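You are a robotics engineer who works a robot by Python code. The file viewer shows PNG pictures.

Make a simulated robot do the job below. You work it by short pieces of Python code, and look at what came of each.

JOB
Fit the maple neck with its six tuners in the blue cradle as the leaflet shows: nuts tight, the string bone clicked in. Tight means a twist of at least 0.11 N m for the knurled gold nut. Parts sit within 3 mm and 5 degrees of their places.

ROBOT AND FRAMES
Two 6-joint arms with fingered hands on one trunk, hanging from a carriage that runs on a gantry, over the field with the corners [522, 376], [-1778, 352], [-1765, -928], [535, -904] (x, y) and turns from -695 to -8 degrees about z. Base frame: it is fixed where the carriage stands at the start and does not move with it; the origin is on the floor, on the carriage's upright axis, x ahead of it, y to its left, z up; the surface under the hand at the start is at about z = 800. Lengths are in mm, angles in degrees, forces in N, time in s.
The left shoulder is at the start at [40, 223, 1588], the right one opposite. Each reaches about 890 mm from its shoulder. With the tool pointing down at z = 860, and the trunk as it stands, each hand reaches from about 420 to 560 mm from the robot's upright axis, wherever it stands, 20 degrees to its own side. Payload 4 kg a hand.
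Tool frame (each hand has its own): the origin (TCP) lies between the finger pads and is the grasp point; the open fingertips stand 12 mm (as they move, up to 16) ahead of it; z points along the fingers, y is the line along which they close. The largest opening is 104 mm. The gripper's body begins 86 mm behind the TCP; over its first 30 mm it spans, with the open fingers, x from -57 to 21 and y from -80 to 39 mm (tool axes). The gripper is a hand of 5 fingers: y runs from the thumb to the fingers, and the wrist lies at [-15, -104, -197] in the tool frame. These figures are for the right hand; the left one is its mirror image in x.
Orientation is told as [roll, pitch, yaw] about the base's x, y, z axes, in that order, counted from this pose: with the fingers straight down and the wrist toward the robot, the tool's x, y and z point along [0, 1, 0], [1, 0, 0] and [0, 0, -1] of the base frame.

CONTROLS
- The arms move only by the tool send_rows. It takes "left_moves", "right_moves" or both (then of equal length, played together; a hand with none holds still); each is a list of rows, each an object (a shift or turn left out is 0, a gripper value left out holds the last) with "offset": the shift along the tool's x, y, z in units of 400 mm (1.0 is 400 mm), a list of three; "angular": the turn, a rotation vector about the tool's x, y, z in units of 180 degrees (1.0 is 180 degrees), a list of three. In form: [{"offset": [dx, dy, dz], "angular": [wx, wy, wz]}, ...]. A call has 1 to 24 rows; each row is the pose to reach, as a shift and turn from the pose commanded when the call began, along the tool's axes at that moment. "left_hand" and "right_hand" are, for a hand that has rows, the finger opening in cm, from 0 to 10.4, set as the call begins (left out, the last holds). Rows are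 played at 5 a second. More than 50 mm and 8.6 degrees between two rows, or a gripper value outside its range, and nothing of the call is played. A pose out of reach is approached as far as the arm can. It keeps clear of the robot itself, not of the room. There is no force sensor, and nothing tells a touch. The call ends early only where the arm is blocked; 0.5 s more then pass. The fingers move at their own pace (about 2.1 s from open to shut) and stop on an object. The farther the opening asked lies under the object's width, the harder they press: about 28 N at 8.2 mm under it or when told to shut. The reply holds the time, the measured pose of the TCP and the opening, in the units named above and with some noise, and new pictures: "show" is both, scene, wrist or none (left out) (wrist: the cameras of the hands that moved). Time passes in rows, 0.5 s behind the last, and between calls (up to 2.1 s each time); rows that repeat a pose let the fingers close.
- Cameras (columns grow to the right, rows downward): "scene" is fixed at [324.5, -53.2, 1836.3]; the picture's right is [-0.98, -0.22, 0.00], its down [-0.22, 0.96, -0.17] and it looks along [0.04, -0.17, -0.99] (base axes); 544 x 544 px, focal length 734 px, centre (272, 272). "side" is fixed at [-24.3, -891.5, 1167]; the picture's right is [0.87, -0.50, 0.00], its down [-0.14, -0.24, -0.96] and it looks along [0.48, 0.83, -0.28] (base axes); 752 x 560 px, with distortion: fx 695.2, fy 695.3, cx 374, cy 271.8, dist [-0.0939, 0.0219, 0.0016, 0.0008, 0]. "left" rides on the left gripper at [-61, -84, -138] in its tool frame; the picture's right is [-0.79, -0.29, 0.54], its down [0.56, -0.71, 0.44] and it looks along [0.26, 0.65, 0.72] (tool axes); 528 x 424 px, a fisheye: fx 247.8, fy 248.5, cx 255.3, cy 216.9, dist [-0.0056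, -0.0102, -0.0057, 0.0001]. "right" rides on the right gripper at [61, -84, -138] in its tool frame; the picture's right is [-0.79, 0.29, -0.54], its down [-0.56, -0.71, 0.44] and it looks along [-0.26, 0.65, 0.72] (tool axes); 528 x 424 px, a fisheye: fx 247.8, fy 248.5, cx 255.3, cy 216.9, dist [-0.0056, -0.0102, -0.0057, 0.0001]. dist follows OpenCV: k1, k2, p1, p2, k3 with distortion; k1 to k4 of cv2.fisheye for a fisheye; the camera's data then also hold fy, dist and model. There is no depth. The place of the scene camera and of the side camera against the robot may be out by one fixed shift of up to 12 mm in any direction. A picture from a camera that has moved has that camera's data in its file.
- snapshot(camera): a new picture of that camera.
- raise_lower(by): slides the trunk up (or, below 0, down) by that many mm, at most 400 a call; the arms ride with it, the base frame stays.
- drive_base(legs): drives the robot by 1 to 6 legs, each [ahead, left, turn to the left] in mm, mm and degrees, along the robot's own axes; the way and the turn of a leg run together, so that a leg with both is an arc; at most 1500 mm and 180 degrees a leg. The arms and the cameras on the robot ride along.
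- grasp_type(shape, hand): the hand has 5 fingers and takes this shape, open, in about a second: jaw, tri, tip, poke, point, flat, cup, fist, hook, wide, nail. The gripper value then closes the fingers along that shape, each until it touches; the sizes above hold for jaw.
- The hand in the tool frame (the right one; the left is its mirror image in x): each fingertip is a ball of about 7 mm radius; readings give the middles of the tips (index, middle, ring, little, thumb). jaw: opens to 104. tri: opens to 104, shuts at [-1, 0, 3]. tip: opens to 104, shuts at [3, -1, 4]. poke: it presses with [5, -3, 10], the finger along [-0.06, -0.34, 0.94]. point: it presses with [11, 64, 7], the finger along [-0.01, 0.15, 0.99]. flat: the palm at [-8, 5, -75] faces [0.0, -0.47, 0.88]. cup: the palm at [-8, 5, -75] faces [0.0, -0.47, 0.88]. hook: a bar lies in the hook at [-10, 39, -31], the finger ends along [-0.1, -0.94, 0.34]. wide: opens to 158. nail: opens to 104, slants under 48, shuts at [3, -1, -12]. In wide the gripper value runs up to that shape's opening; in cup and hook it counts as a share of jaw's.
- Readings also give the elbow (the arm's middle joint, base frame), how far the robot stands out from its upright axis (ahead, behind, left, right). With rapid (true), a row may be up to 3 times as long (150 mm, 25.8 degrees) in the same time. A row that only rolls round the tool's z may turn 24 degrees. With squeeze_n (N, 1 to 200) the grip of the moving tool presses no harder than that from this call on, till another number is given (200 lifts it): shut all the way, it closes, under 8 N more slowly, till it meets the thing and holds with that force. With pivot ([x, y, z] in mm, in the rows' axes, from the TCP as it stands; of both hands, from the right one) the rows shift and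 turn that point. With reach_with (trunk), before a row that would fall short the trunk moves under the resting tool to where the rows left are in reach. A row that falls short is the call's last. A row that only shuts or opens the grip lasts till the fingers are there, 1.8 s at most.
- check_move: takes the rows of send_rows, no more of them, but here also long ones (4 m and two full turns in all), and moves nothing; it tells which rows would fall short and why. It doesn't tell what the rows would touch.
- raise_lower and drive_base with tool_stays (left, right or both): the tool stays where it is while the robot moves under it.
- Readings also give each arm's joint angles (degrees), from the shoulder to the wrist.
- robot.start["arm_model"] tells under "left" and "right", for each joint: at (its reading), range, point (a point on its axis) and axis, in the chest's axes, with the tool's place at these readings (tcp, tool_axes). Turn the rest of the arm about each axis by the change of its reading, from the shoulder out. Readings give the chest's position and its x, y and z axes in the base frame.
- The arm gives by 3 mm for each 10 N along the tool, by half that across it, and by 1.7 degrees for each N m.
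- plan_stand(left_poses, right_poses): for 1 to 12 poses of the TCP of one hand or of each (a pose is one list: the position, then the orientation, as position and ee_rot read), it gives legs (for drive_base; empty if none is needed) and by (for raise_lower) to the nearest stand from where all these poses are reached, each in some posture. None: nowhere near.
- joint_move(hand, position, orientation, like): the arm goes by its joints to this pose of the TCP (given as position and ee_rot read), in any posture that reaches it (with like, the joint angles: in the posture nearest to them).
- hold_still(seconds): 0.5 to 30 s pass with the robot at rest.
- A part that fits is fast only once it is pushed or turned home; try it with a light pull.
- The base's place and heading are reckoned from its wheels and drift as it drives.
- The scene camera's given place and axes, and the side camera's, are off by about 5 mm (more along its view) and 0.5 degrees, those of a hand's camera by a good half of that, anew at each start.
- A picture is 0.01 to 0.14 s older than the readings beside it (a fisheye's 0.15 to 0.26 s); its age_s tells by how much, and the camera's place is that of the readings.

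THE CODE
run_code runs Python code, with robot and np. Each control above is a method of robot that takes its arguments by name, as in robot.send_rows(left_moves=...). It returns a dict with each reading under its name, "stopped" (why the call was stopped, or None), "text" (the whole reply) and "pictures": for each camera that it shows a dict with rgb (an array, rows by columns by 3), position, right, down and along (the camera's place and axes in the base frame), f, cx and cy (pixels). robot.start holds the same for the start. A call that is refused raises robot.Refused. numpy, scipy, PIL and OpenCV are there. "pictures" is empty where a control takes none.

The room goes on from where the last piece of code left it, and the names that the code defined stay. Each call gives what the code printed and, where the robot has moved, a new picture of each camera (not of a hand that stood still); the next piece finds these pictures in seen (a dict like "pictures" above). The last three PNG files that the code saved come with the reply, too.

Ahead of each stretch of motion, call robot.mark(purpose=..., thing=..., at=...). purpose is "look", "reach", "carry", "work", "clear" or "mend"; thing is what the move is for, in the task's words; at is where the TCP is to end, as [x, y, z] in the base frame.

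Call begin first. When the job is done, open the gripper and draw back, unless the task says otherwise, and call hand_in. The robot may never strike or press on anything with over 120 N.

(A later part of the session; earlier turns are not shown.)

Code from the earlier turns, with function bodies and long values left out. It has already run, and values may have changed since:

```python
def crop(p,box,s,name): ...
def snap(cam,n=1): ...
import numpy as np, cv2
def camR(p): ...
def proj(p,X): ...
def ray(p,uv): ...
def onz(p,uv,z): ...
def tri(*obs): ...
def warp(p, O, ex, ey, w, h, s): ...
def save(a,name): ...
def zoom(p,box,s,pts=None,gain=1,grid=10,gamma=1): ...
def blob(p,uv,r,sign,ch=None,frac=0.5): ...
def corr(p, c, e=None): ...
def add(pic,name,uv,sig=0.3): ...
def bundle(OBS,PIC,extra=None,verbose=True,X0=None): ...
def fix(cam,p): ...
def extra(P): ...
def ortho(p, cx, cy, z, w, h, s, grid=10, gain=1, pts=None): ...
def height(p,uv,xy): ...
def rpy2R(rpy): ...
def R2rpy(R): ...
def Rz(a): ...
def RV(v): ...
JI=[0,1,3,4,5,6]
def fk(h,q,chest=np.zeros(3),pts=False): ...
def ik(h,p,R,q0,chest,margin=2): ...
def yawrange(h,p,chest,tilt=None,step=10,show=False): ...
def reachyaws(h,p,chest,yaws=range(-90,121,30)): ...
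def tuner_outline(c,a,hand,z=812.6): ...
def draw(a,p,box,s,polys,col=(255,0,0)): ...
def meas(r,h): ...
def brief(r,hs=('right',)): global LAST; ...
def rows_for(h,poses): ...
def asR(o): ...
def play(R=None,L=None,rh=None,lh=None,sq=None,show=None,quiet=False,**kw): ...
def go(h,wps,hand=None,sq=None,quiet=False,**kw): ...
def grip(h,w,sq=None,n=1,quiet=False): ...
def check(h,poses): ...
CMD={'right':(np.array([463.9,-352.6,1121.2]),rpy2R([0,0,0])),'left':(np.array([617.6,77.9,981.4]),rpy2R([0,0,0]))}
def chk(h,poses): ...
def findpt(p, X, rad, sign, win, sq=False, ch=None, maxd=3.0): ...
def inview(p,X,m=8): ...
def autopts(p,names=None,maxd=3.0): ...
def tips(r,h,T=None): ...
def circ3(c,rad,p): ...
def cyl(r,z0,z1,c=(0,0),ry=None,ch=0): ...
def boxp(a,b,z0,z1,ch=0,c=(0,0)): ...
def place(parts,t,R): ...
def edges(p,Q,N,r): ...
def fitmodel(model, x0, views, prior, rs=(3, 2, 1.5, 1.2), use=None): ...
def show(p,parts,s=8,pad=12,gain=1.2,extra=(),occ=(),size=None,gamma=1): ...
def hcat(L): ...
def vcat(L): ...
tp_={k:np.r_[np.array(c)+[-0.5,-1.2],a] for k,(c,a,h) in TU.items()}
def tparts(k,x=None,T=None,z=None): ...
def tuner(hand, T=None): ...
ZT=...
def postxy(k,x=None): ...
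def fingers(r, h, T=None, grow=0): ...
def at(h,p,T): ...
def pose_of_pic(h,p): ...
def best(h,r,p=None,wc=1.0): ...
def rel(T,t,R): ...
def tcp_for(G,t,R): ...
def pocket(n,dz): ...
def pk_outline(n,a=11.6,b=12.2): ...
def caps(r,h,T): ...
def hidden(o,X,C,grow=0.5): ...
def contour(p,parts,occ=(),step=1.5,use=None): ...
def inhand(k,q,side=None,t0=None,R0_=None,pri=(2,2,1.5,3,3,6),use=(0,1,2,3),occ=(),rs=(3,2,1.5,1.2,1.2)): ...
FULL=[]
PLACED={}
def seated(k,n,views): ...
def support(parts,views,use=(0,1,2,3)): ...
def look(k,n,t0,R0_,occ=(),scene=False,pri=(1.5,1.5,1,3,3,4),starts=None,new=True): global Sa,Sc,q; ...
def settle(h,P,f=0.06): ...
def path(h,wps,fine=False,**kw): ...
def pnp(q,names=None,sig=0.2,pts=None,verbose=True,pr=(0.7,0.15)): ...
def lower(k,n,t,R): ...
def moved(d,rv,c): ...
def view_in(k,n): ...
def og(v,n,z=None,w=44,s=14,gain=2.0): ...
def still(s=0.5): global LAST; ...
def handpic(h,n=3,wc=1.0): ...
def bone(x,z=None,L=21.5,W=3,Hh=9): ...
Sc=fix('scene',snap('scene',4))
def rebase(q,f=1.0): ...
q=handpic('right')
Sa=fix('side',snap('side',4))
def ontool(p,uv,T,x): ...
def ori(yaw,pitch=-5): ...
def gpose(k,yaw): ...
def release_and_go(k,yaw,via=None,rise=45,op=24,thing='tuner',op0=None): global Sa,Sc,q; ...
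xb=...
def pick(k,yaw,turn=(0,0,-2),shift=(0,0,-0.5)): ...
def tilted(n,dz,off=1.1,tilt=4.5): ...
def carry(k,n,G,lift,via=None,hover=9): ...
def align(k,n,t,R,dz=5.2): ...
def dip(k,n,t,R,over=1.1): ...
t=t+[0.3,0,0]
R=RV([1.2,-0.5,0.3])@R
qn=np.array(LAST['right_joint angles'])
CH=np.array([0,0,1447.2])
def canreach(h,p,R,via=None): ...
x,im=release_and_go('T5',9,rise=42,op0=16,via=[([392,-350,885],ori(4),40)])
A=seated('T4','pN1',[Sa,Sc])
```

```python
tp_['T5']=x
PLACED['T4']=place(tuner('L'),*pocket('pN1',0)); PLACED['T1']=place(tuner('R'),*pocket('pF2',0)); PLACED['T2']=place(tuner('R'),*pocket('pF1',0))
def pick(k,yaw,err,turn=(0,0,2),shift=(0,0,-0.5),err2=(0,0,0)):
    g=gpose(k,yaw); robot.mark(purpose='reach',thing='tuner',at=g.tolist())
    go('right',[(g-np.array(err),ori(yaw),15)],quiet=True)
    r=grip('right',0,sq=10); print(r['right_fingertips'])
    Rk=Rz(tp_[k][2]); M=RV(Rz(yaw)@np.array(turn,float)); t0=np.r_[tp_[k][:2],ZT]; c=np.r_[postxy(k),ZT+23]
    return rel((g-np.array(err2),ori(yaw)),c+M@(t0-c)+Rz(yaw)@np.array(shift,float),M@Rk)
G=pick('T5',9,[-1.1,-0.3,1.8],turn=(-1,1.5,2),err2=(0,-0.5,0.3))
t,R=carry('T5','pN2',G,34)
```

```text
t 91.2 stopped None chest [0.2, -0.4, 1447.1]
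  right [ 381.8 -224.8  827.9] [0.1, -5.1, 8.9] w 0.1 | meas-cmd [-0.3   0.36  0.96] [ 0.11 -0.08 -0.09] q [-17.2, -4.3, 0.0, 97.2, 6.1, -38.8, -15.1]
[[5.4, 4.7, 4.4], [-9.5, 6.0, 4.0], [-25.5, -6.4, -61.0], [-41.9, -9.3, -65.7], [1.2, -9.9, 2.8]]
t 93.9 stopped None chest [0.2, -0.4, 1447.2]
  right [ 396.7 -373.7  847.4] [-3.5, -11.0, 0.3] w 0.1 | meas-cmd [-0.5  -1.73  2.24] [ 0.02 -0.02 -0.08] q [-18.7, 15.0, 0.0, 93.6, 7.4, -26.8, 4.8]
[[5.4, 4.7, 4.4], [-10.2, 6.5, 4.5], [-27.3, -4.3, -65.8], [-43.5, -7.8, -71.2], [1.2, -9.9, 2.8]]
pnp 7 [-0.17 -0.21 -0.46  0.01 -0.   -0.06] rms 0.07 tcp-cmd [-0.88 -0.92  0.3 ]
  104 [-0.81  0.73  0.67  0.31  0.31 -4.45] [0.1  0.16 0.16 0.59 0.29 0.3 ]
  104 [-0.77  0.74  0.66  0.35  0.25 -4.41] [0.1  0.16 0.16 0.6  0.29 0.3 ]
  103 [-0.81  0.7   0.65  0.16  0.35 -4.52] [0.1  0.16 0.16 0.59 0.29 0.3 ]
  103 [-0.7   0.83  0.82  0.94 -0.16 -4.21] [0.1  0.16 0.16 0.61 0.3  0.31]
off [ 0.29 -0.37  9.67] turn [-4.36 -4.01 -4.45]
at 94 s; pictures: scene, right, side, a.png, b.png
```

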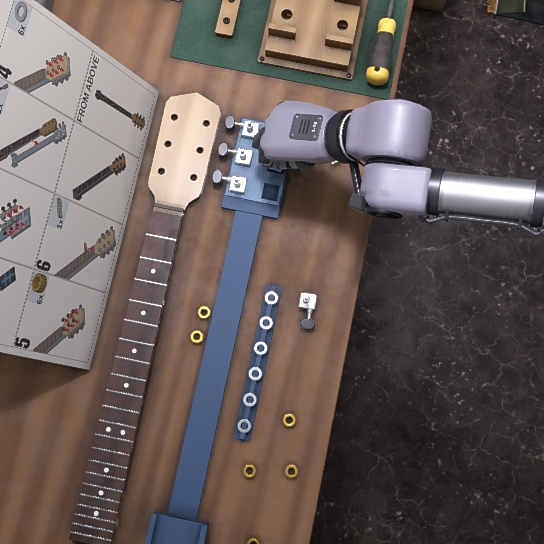

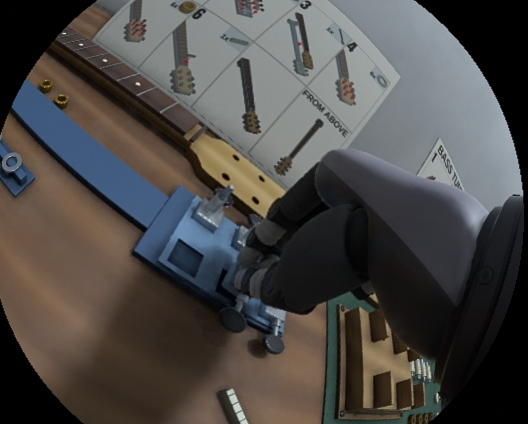

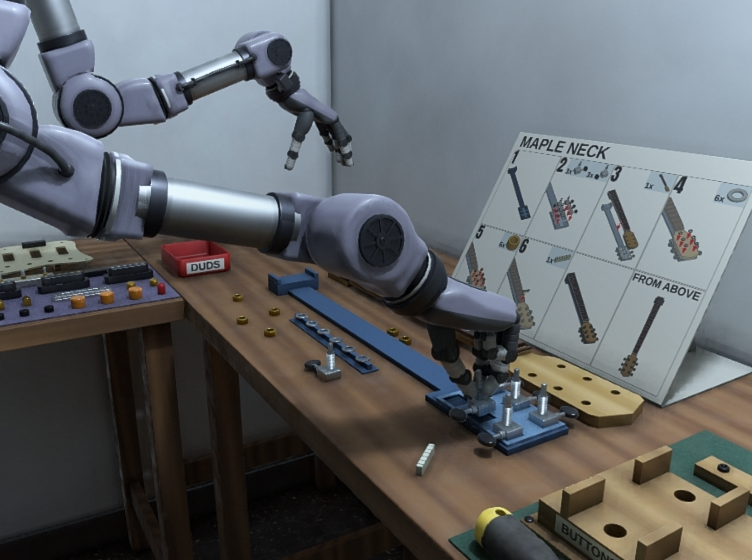

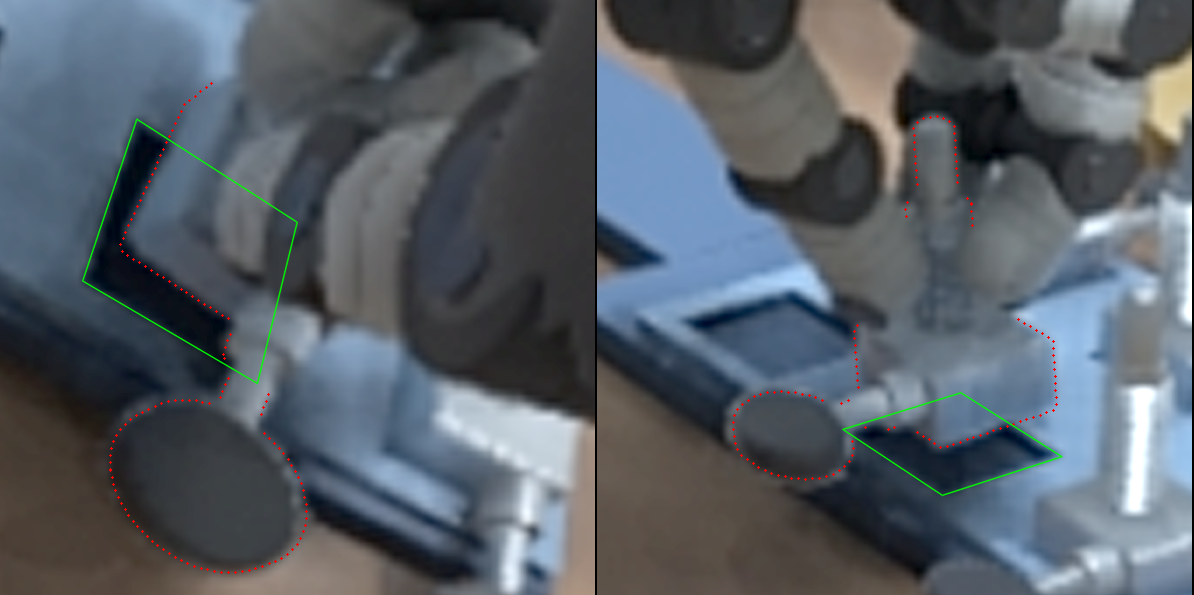

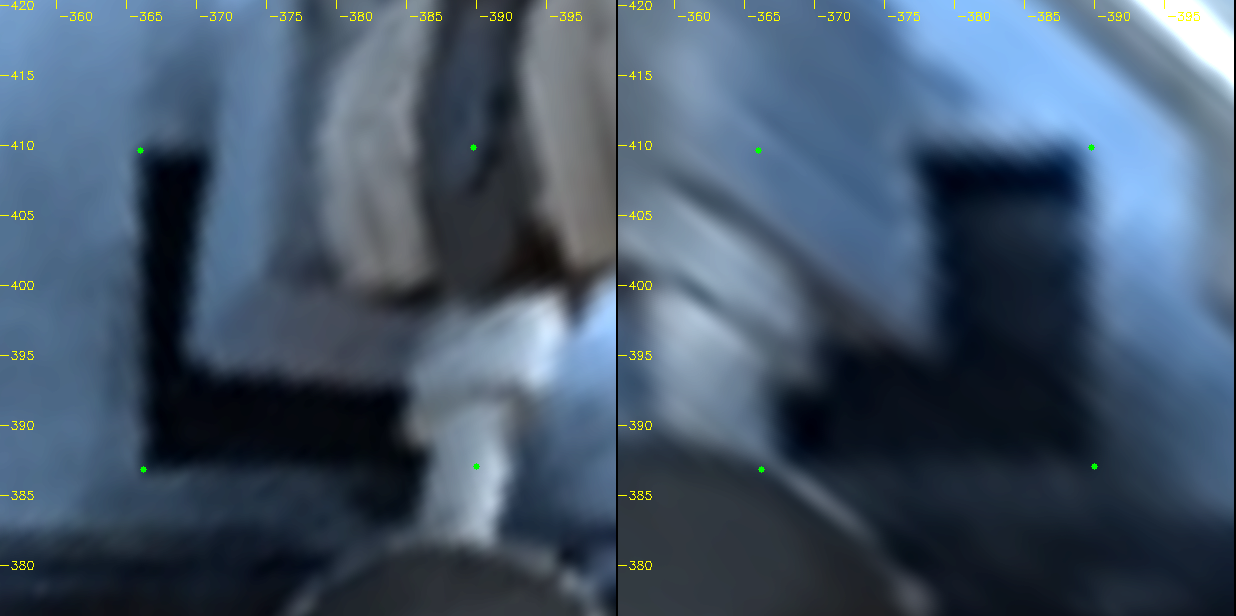

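```python
t,R=align('T5','pN2',t,R)
```

```text
t 95.4 stopped None chest [0.2, -0.4, 1447.2]
  right [ 398.1 -372.8  840.6] [-4.1, -11.4, 4.9] w 0.1 | meas-cmd [ 0.74 -0.1  -0.04] [-0.23 -0.14 -0.06] q [-18.3, 16.3, 0.0, 93.3, 15.4, -26.4, -4.6]
pnp 8 [ 0.02  0.28 -0.08 -0.02 -0.01  0.  ] rms 0.06 tcp-cmd [ 0.18 -0.02 -0.15]
  100 [ 1.02  0.61  0.01 -0.36 -0.54  0.7 ] [0.11 0.15 0.16 0.57 0.29 0.3 ]
  99 [ 1.01  0.63  0.02 -0.28 -0.53  0.71] [0.11 0.15 0.16 0.57 0.29 0.3 ]
  99 [ 0.99  0.63  0.01 -0.41 -0.48  0.72] [0.11 0.15 0.16 0.58 0.29 0.3 ]
  99 [ 1.05  0.62  0.03 -0.33 -0.59  0.65] [0.11 0.15 0.16 0.57 0.29 0.3 ]
off [ 2.12 -0.49  5.21] turn [-4.83 -5.06  0.69]
at 95 s; pictures: scene, right, side, a.png, b.png
```

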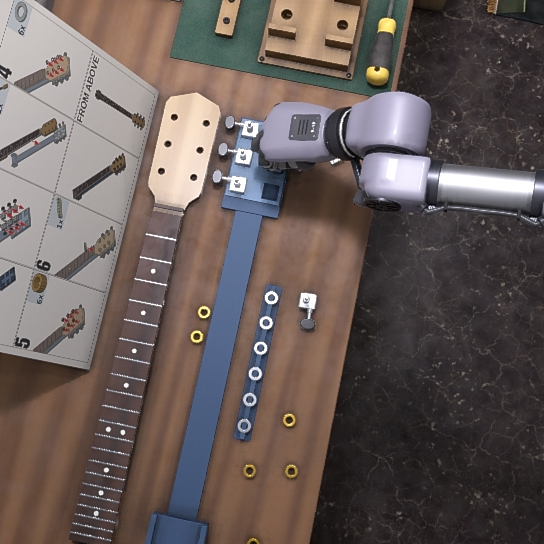

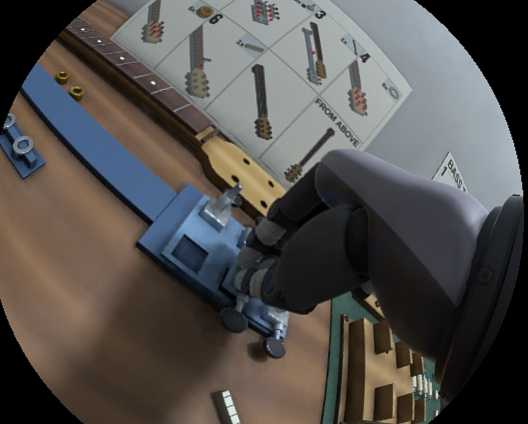

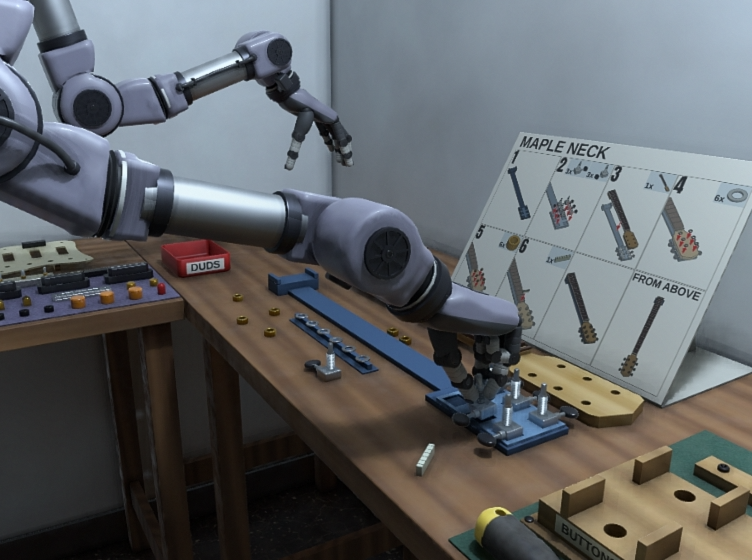

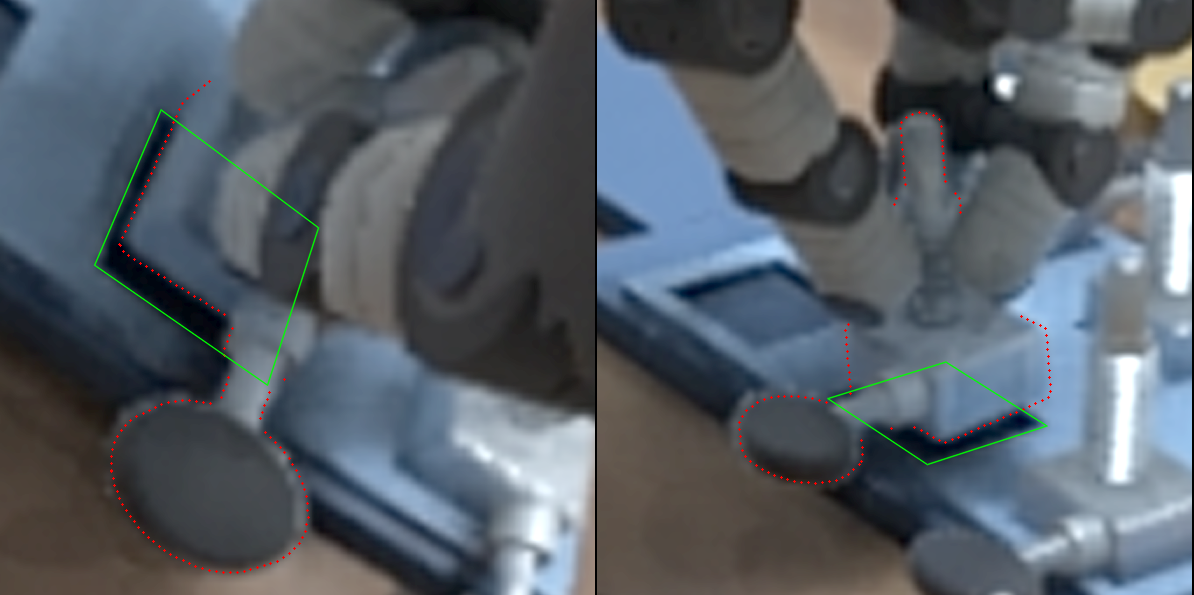

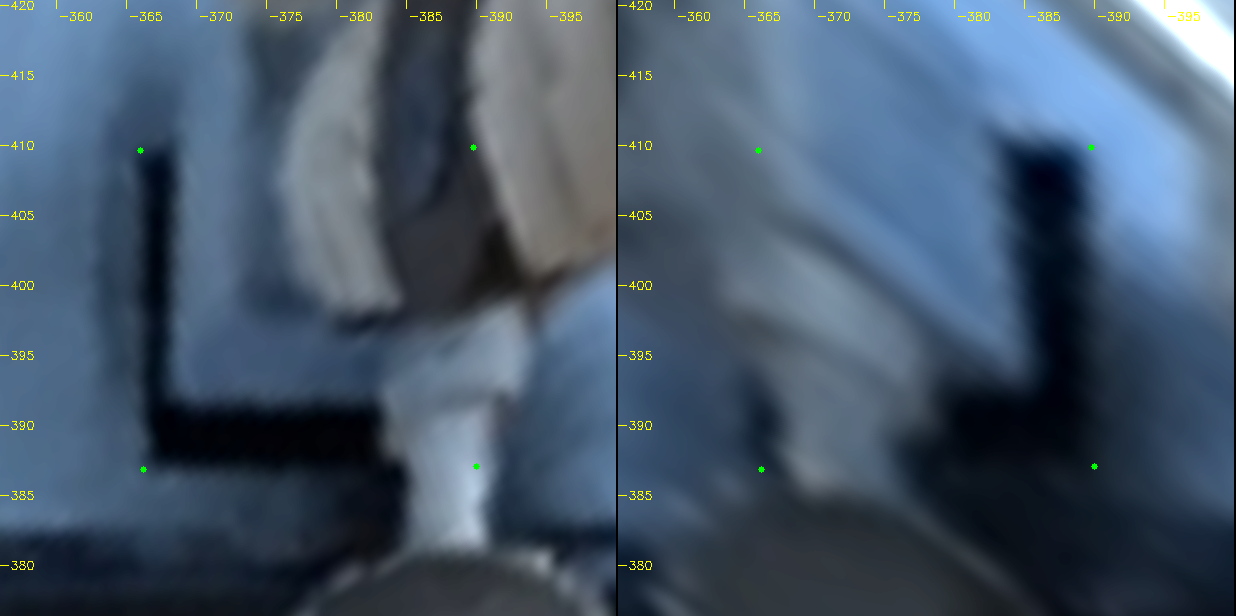

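```python
dip('T5','pN2',t+[0.4,0,0],R)
```

```text
t 97.9 stopped None chest [0.2, -0.3, 1447.2]
  right [ 397.8 -375.8  837.5] [1.1, -6.7, 3.6] w 0.1 | meas-cmd [ 0.77 -1.59  1.77] [-0.28 -0.14  0.17] q [-16.1, 18.9, 0.0, 92.8, 23.7, -33.1, -5.5]
pnp 6 [-0.17  0.18 -0.84 -0.05  0.06  0.03] rms 0.06 tcp-cmd [ 0.76 -0.58  0.4 ]
at 98 s; pictures: scene, right, side, a.png
```

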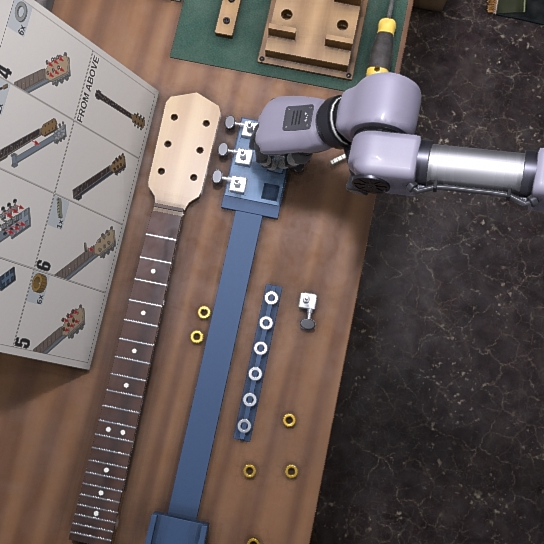

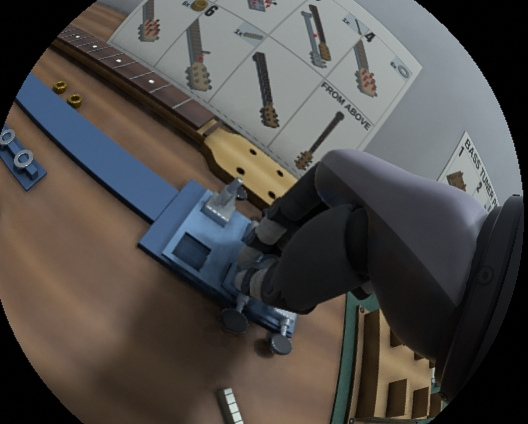

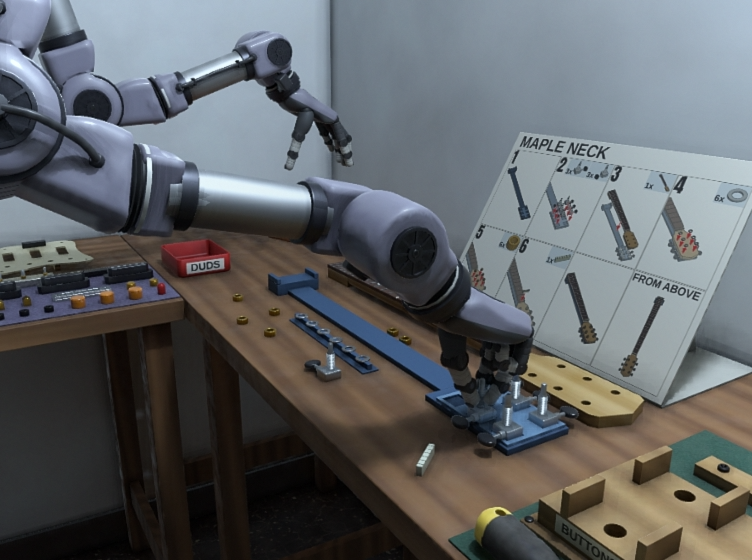

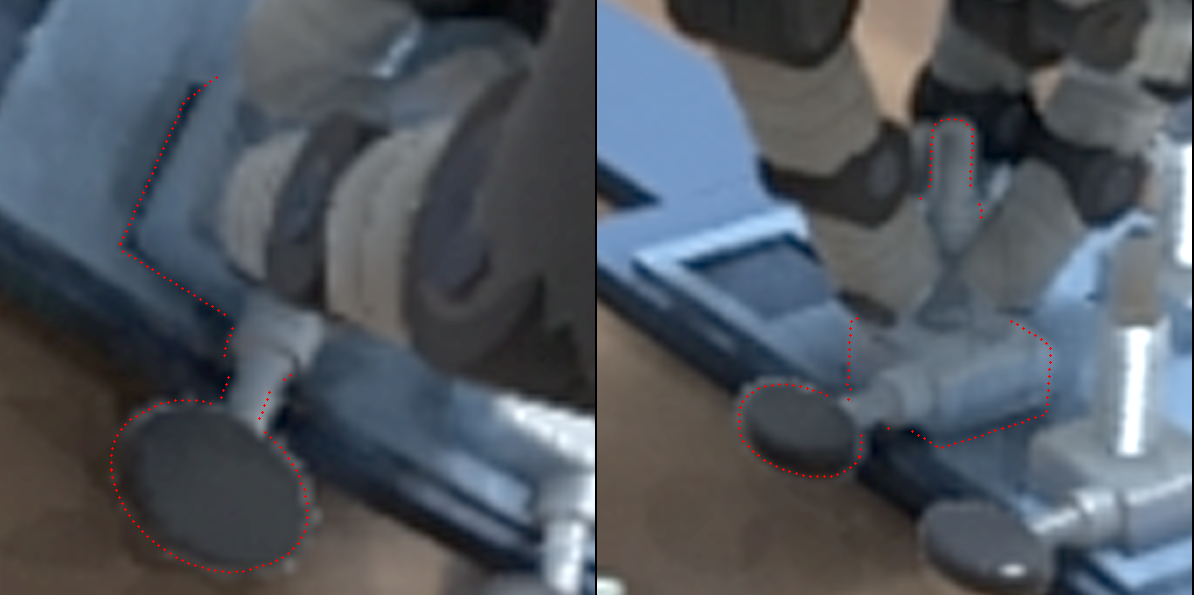

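```python
FULL.append('pN2'); PLACED['T5']=place(tuner('L'),*pocket('pN2',0))
Gt=rel((gpose('T6',26),ori(26)),np.r_[tp_['T6'][:2],ZT],Rz(tp_['T6'][2]))
for T_ in(tcp_for(Gt,*tilted('pN3',25)),tcp_for(Gt,*pocket('pN3',0))):
    print(R2rpy(T_[1]),ik('right',*T_,[5,30,0,70,60,-100,-120],CH))
x,im=release_and_go('T6',26,rise=42,op0=16,via=[([385,-330,885],ori(10),40)])
A=seated('T5','pN2',[Sa,Sc]); save(hcat(A+[im]),'a.png'); PLACED['T5']=place(tuner('L'),*pocket('pN2',0))
```

```text
[ -2.27   0.94 114.11] (array([  13.25,   18.73,    0.  ,   73.33,   51.05, -102.99, -117.08]), np.float64(4.607442412960301e-13))
[  0.    -5.   114.03] (array([  21.2 ,   17.83,    0.  ,   54.94,   51.36, -102.14, -124.46]), np.float64(3.7899619090647925e-12))
t 102.4 stopped None chest [0.2, -0.4, 1447.2]
  right [ 313.1 -191.8  862.5] [-0.1, -4.9, 26.2] w 25.1 | meas-cmd [-0.01 -0.9   0.76] [-0.13  0.05  0.19] q [-27.6, -5.2, 0.0, 113.3, 19.7, -49.8, -38.1]
pnp 2 [-0.38 -0.28 -0.05  0.23 -0.1  -0.27] rms 0.11 tcp-cmd [-0.54 -0.64  0.13]
T6 [ 312.24 -192.98   92.96] [ 0.01 -0.19  0.38] [0.12 0.08 0.31]
seated T5 [ 0.73  0.83 -0.97 -1.63  1.27  1.17] [0.25 0.57 0.67 1.73 0.87 0.79] 0.64
at 102 s; pictures: scene, right, side, a.png
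```

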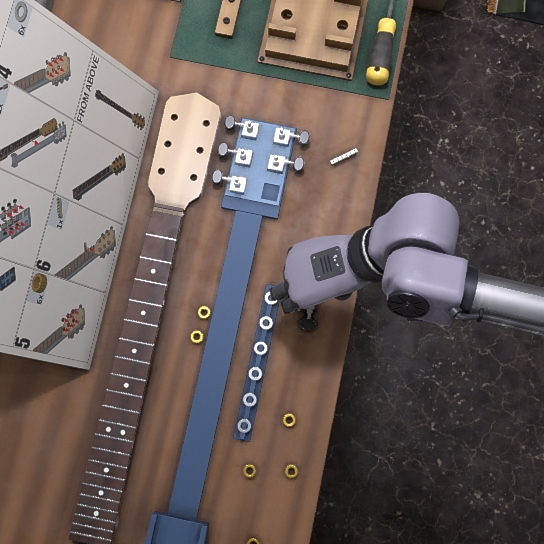

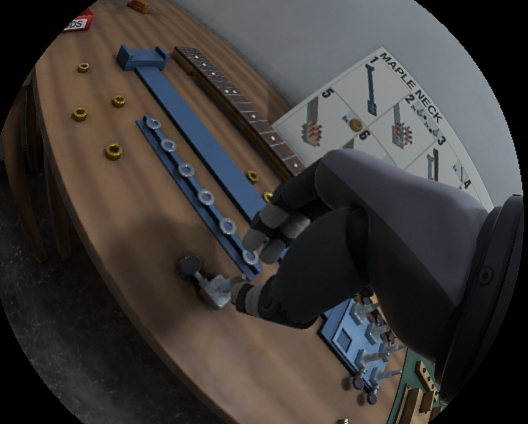

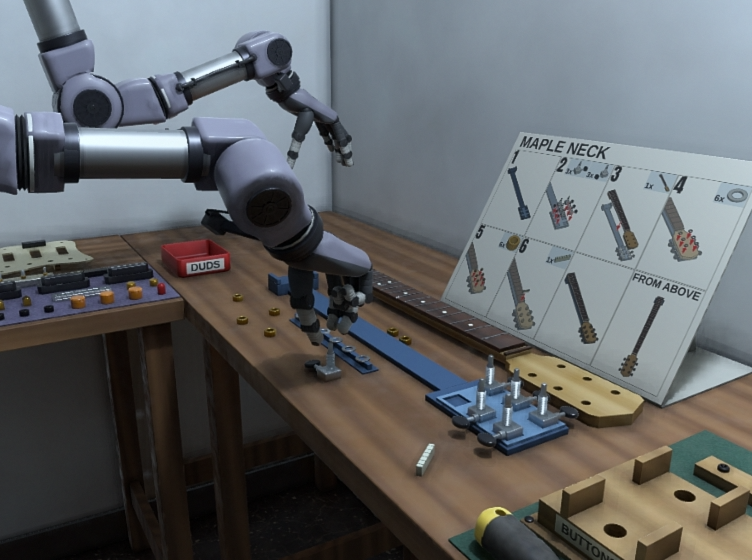

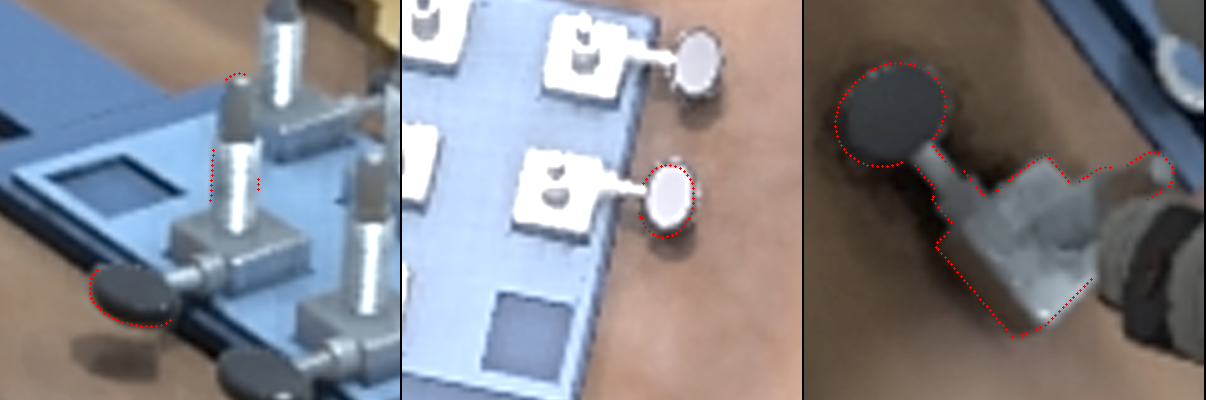

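```python
tp_['T6']=x
G=pick('T6',26,[-0.2,-0.6,0.5],turn=(0,1,0),err2=(-0.5,0.6,1.0))
t,R=carry('T6','pN3',G,34)
```

```text
t 105.0 stopped None chest [0.2, -0.4, 1447.1]
  right [ 314.3 -189.7  828.2] [0.0, -4.9, 26.2] w 2.4 | meas-cmd [ 0.98  0.78 -0.04] [-0.04  0.09  0.2 ] q [-25.8, -4.4, 0.0, 106.2, 21.9, -44.7, -40.2]
[[6.2, 5.6, 4.0], [-10.4, 6.3, 3.9], [-25.6, -6.6, -55.5], [-42.1, -8.7, -62.3], [0.4, -10.8, 2.6]]
t 109.0 stopped None chest [0.2, -0.4, 1447.2]
  right [ 395.7 -334.1  845.7] [-2.1, 0.1, 113.7] w 2.6 | meas-cmd [ 0.04 -0.53  1.08] [-0.24  0.13 -0.07] q [14.9, 18.1, 0.0, 68.1, 50.5, -101.2, -119.6]
[[6.5, 5.5, 2.5], [-10.4, 6.3, 3.9], [-27.9, -3.6, -65.4], [-42.6, -7.6, -70.8], [0.0, -10.8, 1.3]]
pnp 2 [-2.02  0.36 -1.28  0.04  0.13 -0.01] rms 0.07 tcp-cmd [-1.37  0.1  -0.25]
  93 [ -1.43  -0.73   0.22  -0.83   2.82 -10.86] [0.11 0.19 0.24 0.81 0.57 0.44]
  91 [ -1.21  -0.83   0.31  -1.39   0.16 -12.5 ] [0.09 0.18 0.22 0.7  0.52 0.4 ]
  91 [ -1.18  -0.8    0.33  -1.19   0.07 -12.52] [0.09 0.18 0.23 0.7  0.51 0.4 ]
  86 [ -1.24  -0.35   0.8    4.32   1.71 -10.36] [0.1  0.18 0.27 0.97 0.57 0.43]
off [-0.33 -1.83  9.22] turn [ -5.74  -1.24 -10.7 ]
at 109 s; pictures: scene, right, side, a.png, b.png
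```

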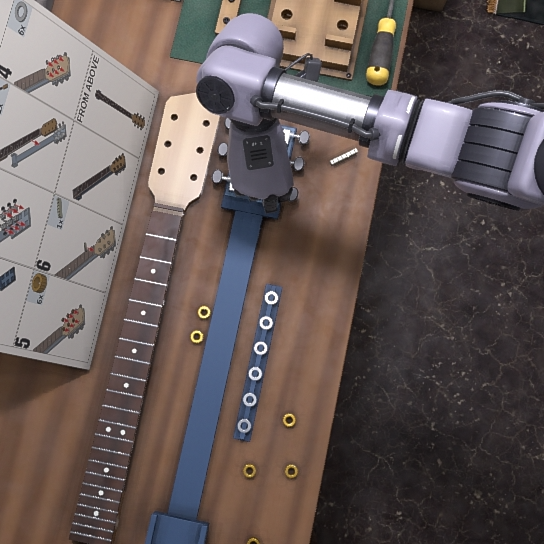

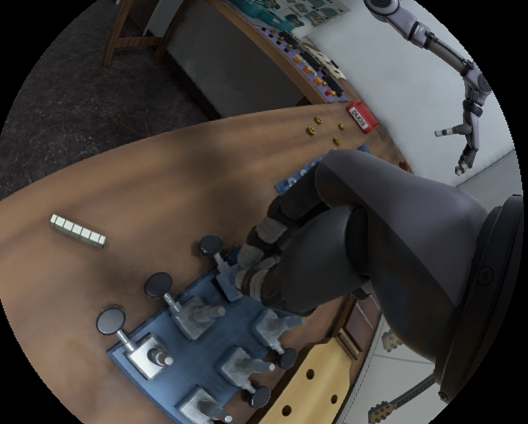

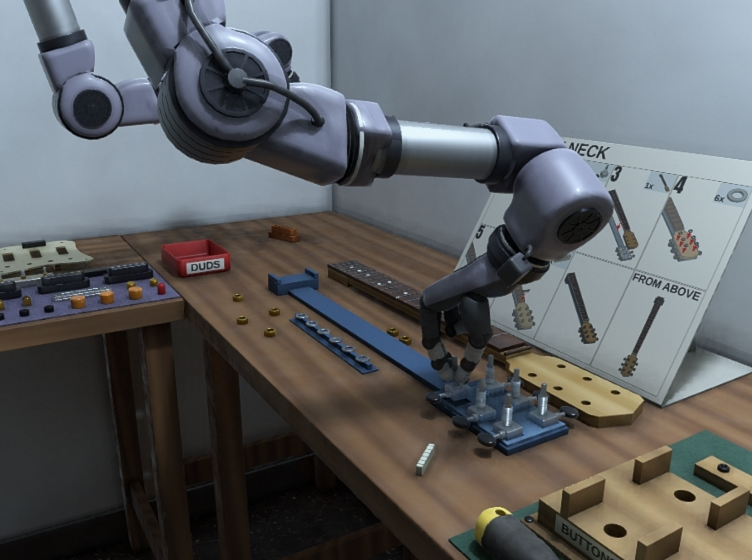

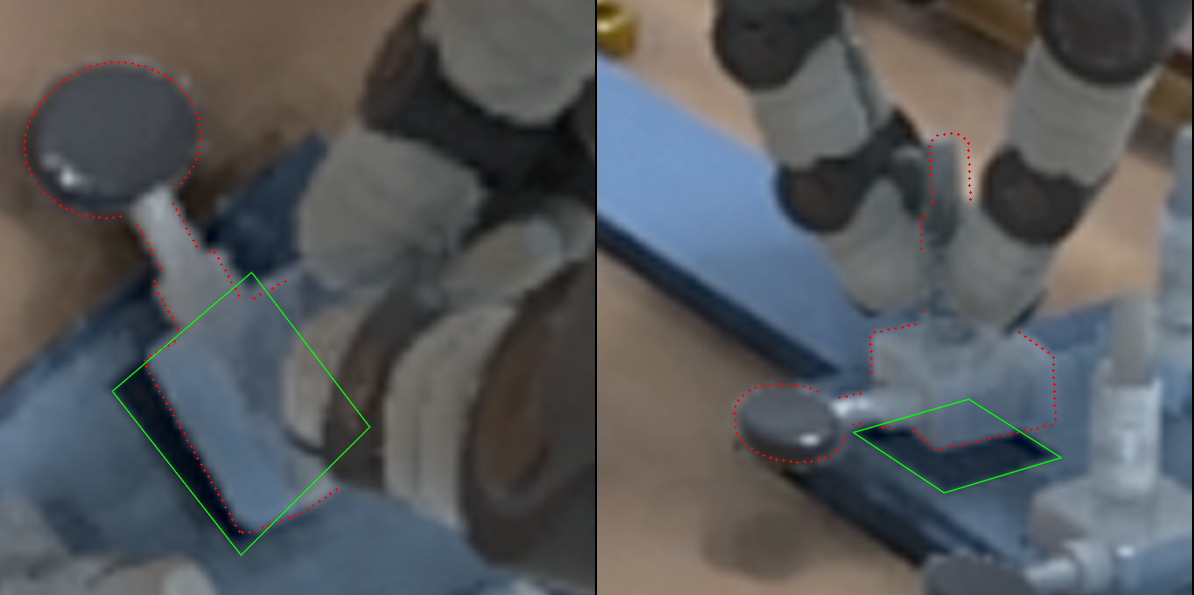

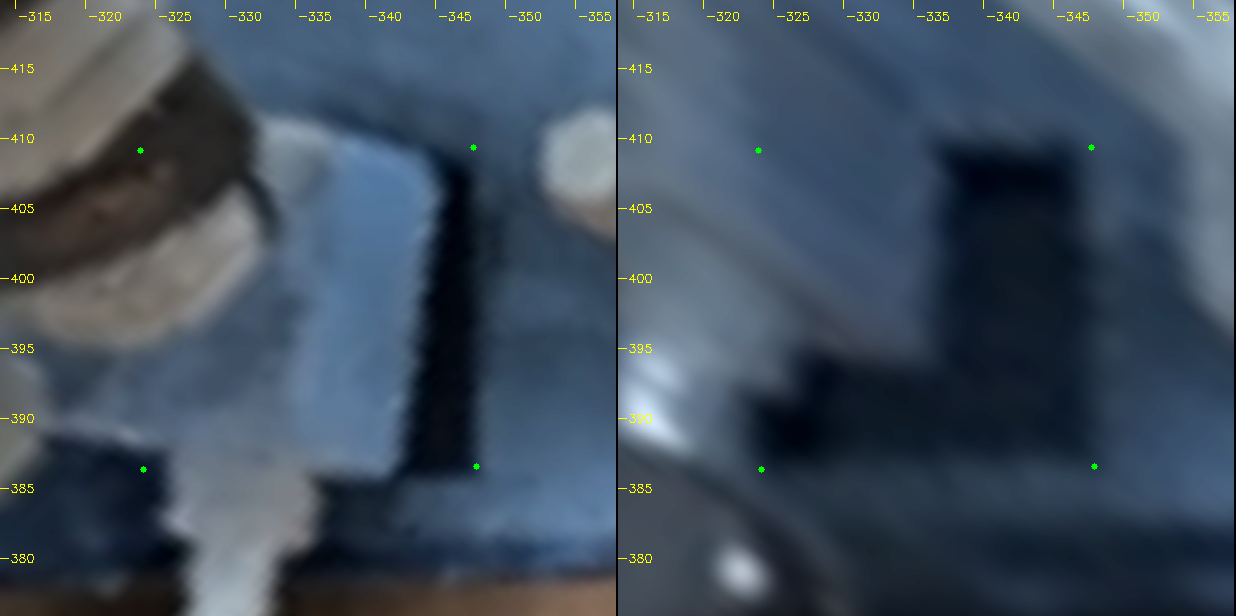

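```python
def camfit(q,parts,occ=(),use=None,pr=(1.0,0.15),rs=(3,2,1.5,1.2)):
    # move the hand's pose so that known bodies fit the picture
    T=q['T']; h=q['h']
    def m(x):
        M=RV(x[3:]); return [(P-T[0]-x[:3])@M+T[0] for P in parts]
    x,s_,e=fitmodel(m,np.zeros(6),[(q,list(occ))],[pr[0]]*3+[pr[1]]*3,use=use,rs=rs)
    T2=(T[0]+x[:3],RV(x[3:])@T[1]); q2=fix(h,at(h,q['raw'],T2)); q2['T']=T2; q2['raw']=q['raw']; q2['h']=h
    print('camfit',x,s_,round(e,2),'tcp-cmd',T2[0]-CMD[h][0]); return q2
def landmarks():
    P=[]
    for v in PLACED.values(): P+=v[2:4]
    return P+bone(xb,L=21.2,W=2.85,Hh=10.9)
q=camfit(q,landmarks(),caps(LAST,'right',q['T']))
t,R=look('T6','pN3',t,RV([0,-1.5,-1])@R,new=False)
save(show(q,landmarks(),3.5,occ=caps(LAST,'right',q['T']),gamma=0.8),'b.png')
Tg=tcp_for(rel(CMD['right'],t,R),*tilted('pN3',5.2)); print(R2rpy(Tg[1]),ik('right',*Tg,LAST['right_joint angles'],CH), chk('right',path('right',[(Tg[0],Tg[1],8)],w=4)))
```

```text
camfit [ 0.71  0.39 -0.77 -0.01  0.27  0.02] [0.06 0.05 0.12 0.09 0.06 0.03] 0.67 tcp-cmd [-0.65  0.5  -1.01]
  96 [ 0.76  0.01 -0.11 -0.97 -1.74 -1.12] [0.09 0.17 0.22 0.64 0.53 0.39]
  95 [ 0.74  0.02 -0.09 -0.84 -1.83 -1.12] [0.09 0.17 0.22 0.66 0.54 0.39]
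  95 [ 0.75 -0.02 -0.01 -0.8  -1.94 -1.18] [0.09 0.17 0.22 0.64 0.53 0.39]
  94 [ 0.76  0.02 -0.04 -0.66 -2.02 -1.23] [0.09 0.17 0.22 0.65 0.53 0.39]
off [ 0.43 -1.82  9.11] turn [ -6.43  -4.47 -12.95]
[ -2.61  -1.56 126.77] (array([  20.38,   15.56,    0.  ,   58.78,   43.85, -105.97, -134.08]), np.float64(4.32972777443103e-13)) every row is in reach
at 109 s; pictures: scene, side, a.png, b.png
```

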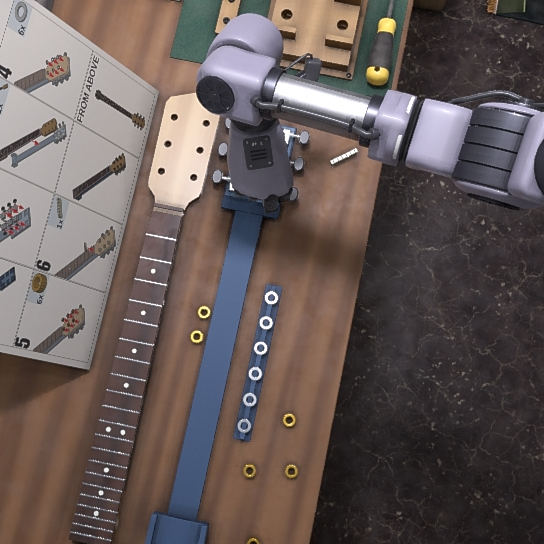

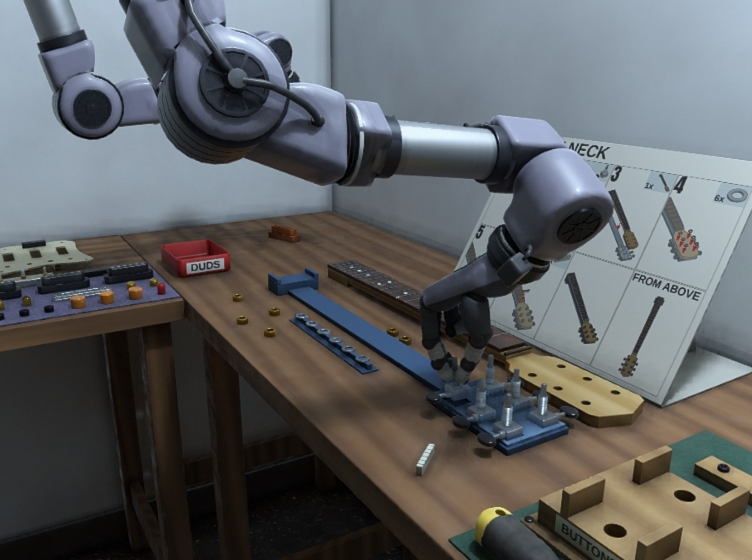

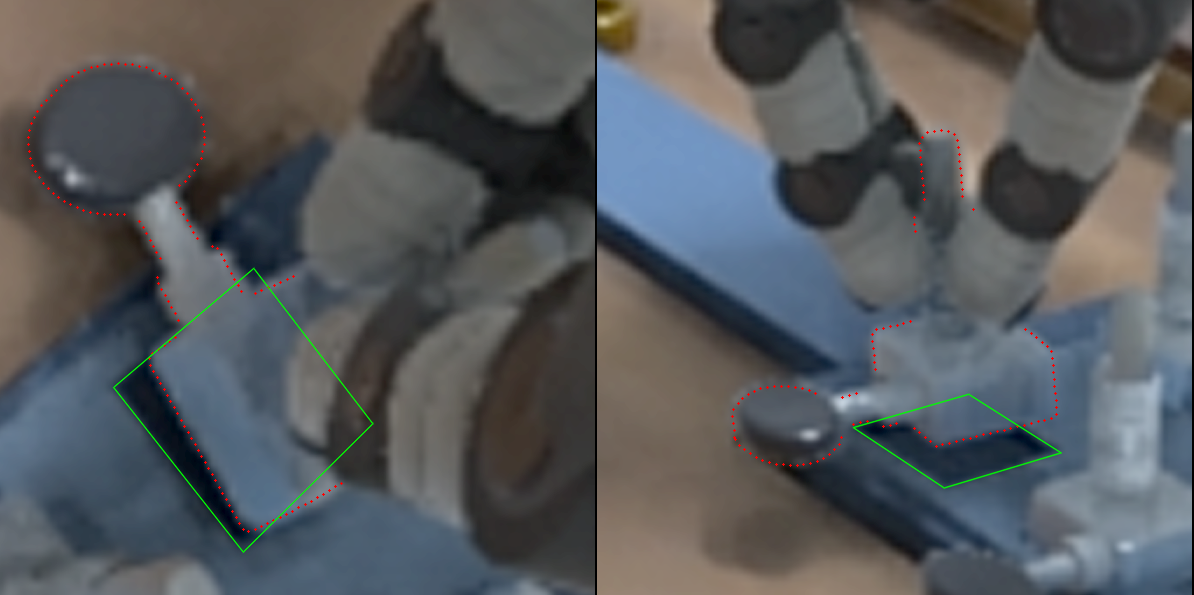

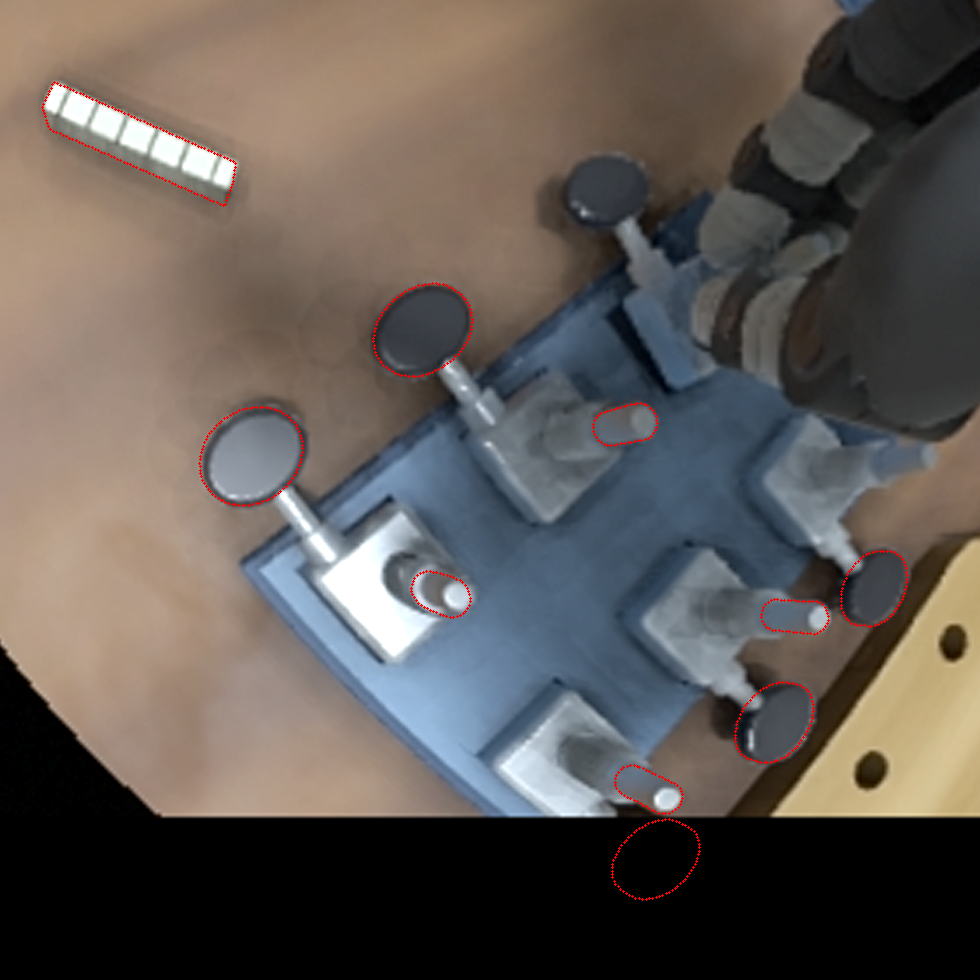

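```python
go('right',[(Tg[0],Tg[1],8)],w=4,quiet=True); brief(still())
q=handpic('right',6); q=camfit(q,landmarks(),caps(LAST,'right',q['T'])); Sa=fix('side',snap('side',6)); Sc=fix('scene',snap('scene',4))
t,R=look('T6','pN3',*tilted('pN3',5.2),new=False,scene=True)
save(hcat([og(q,'pN3'),og(Sa,'pN3',gain=1.6)]),'b.png')
```

```text
t 110.9 stopped None chest [0.2, -0.4, 1447.2]
  right [ 395.7 -333.1  842.6] [-2.2, -1.8, 126.8] w 3.1 | meas-cmd [-0.06  1.07  1.78] [-0.05  0.47  0.04] q [20.4, 15.5, 0.0, 58.9, 43.8, -106.3, -133.8]
camfit [-1.25  0.25 -1.32  0.    0.24  0.04] [0.05 0.05 0.12 0.08 0.05 0.03] 0.64 tcp-cmd [-0.93  0.65 -0.59]
  105 [-0.49  0.63 -0.53 -1.71  2.74  1.44] [0.1  0.16 0.21 0.58 0.44 0.38]
  105 [-0.47  0.67 -0.47 -1.18  2.42  1.34] [0.1  0.16 0.21 0.58 0.44 0.37]
  105 [-0.48  0.65 -0.49 -1.37  2.47  1.33] [0.1  0.16 0.21 0.58 0.44 0.38]
  104 [-0.48  0.71 -0.49 -1.07  2.48  1.38] [0.1  0.16 0.21 0.58 0.44 0.37]
off [ 0.61 -0.47  4.67] turn [-6.15 -1.82  1.61]
at 111 s; pictures: scene, right, side, a.png, b.png
```

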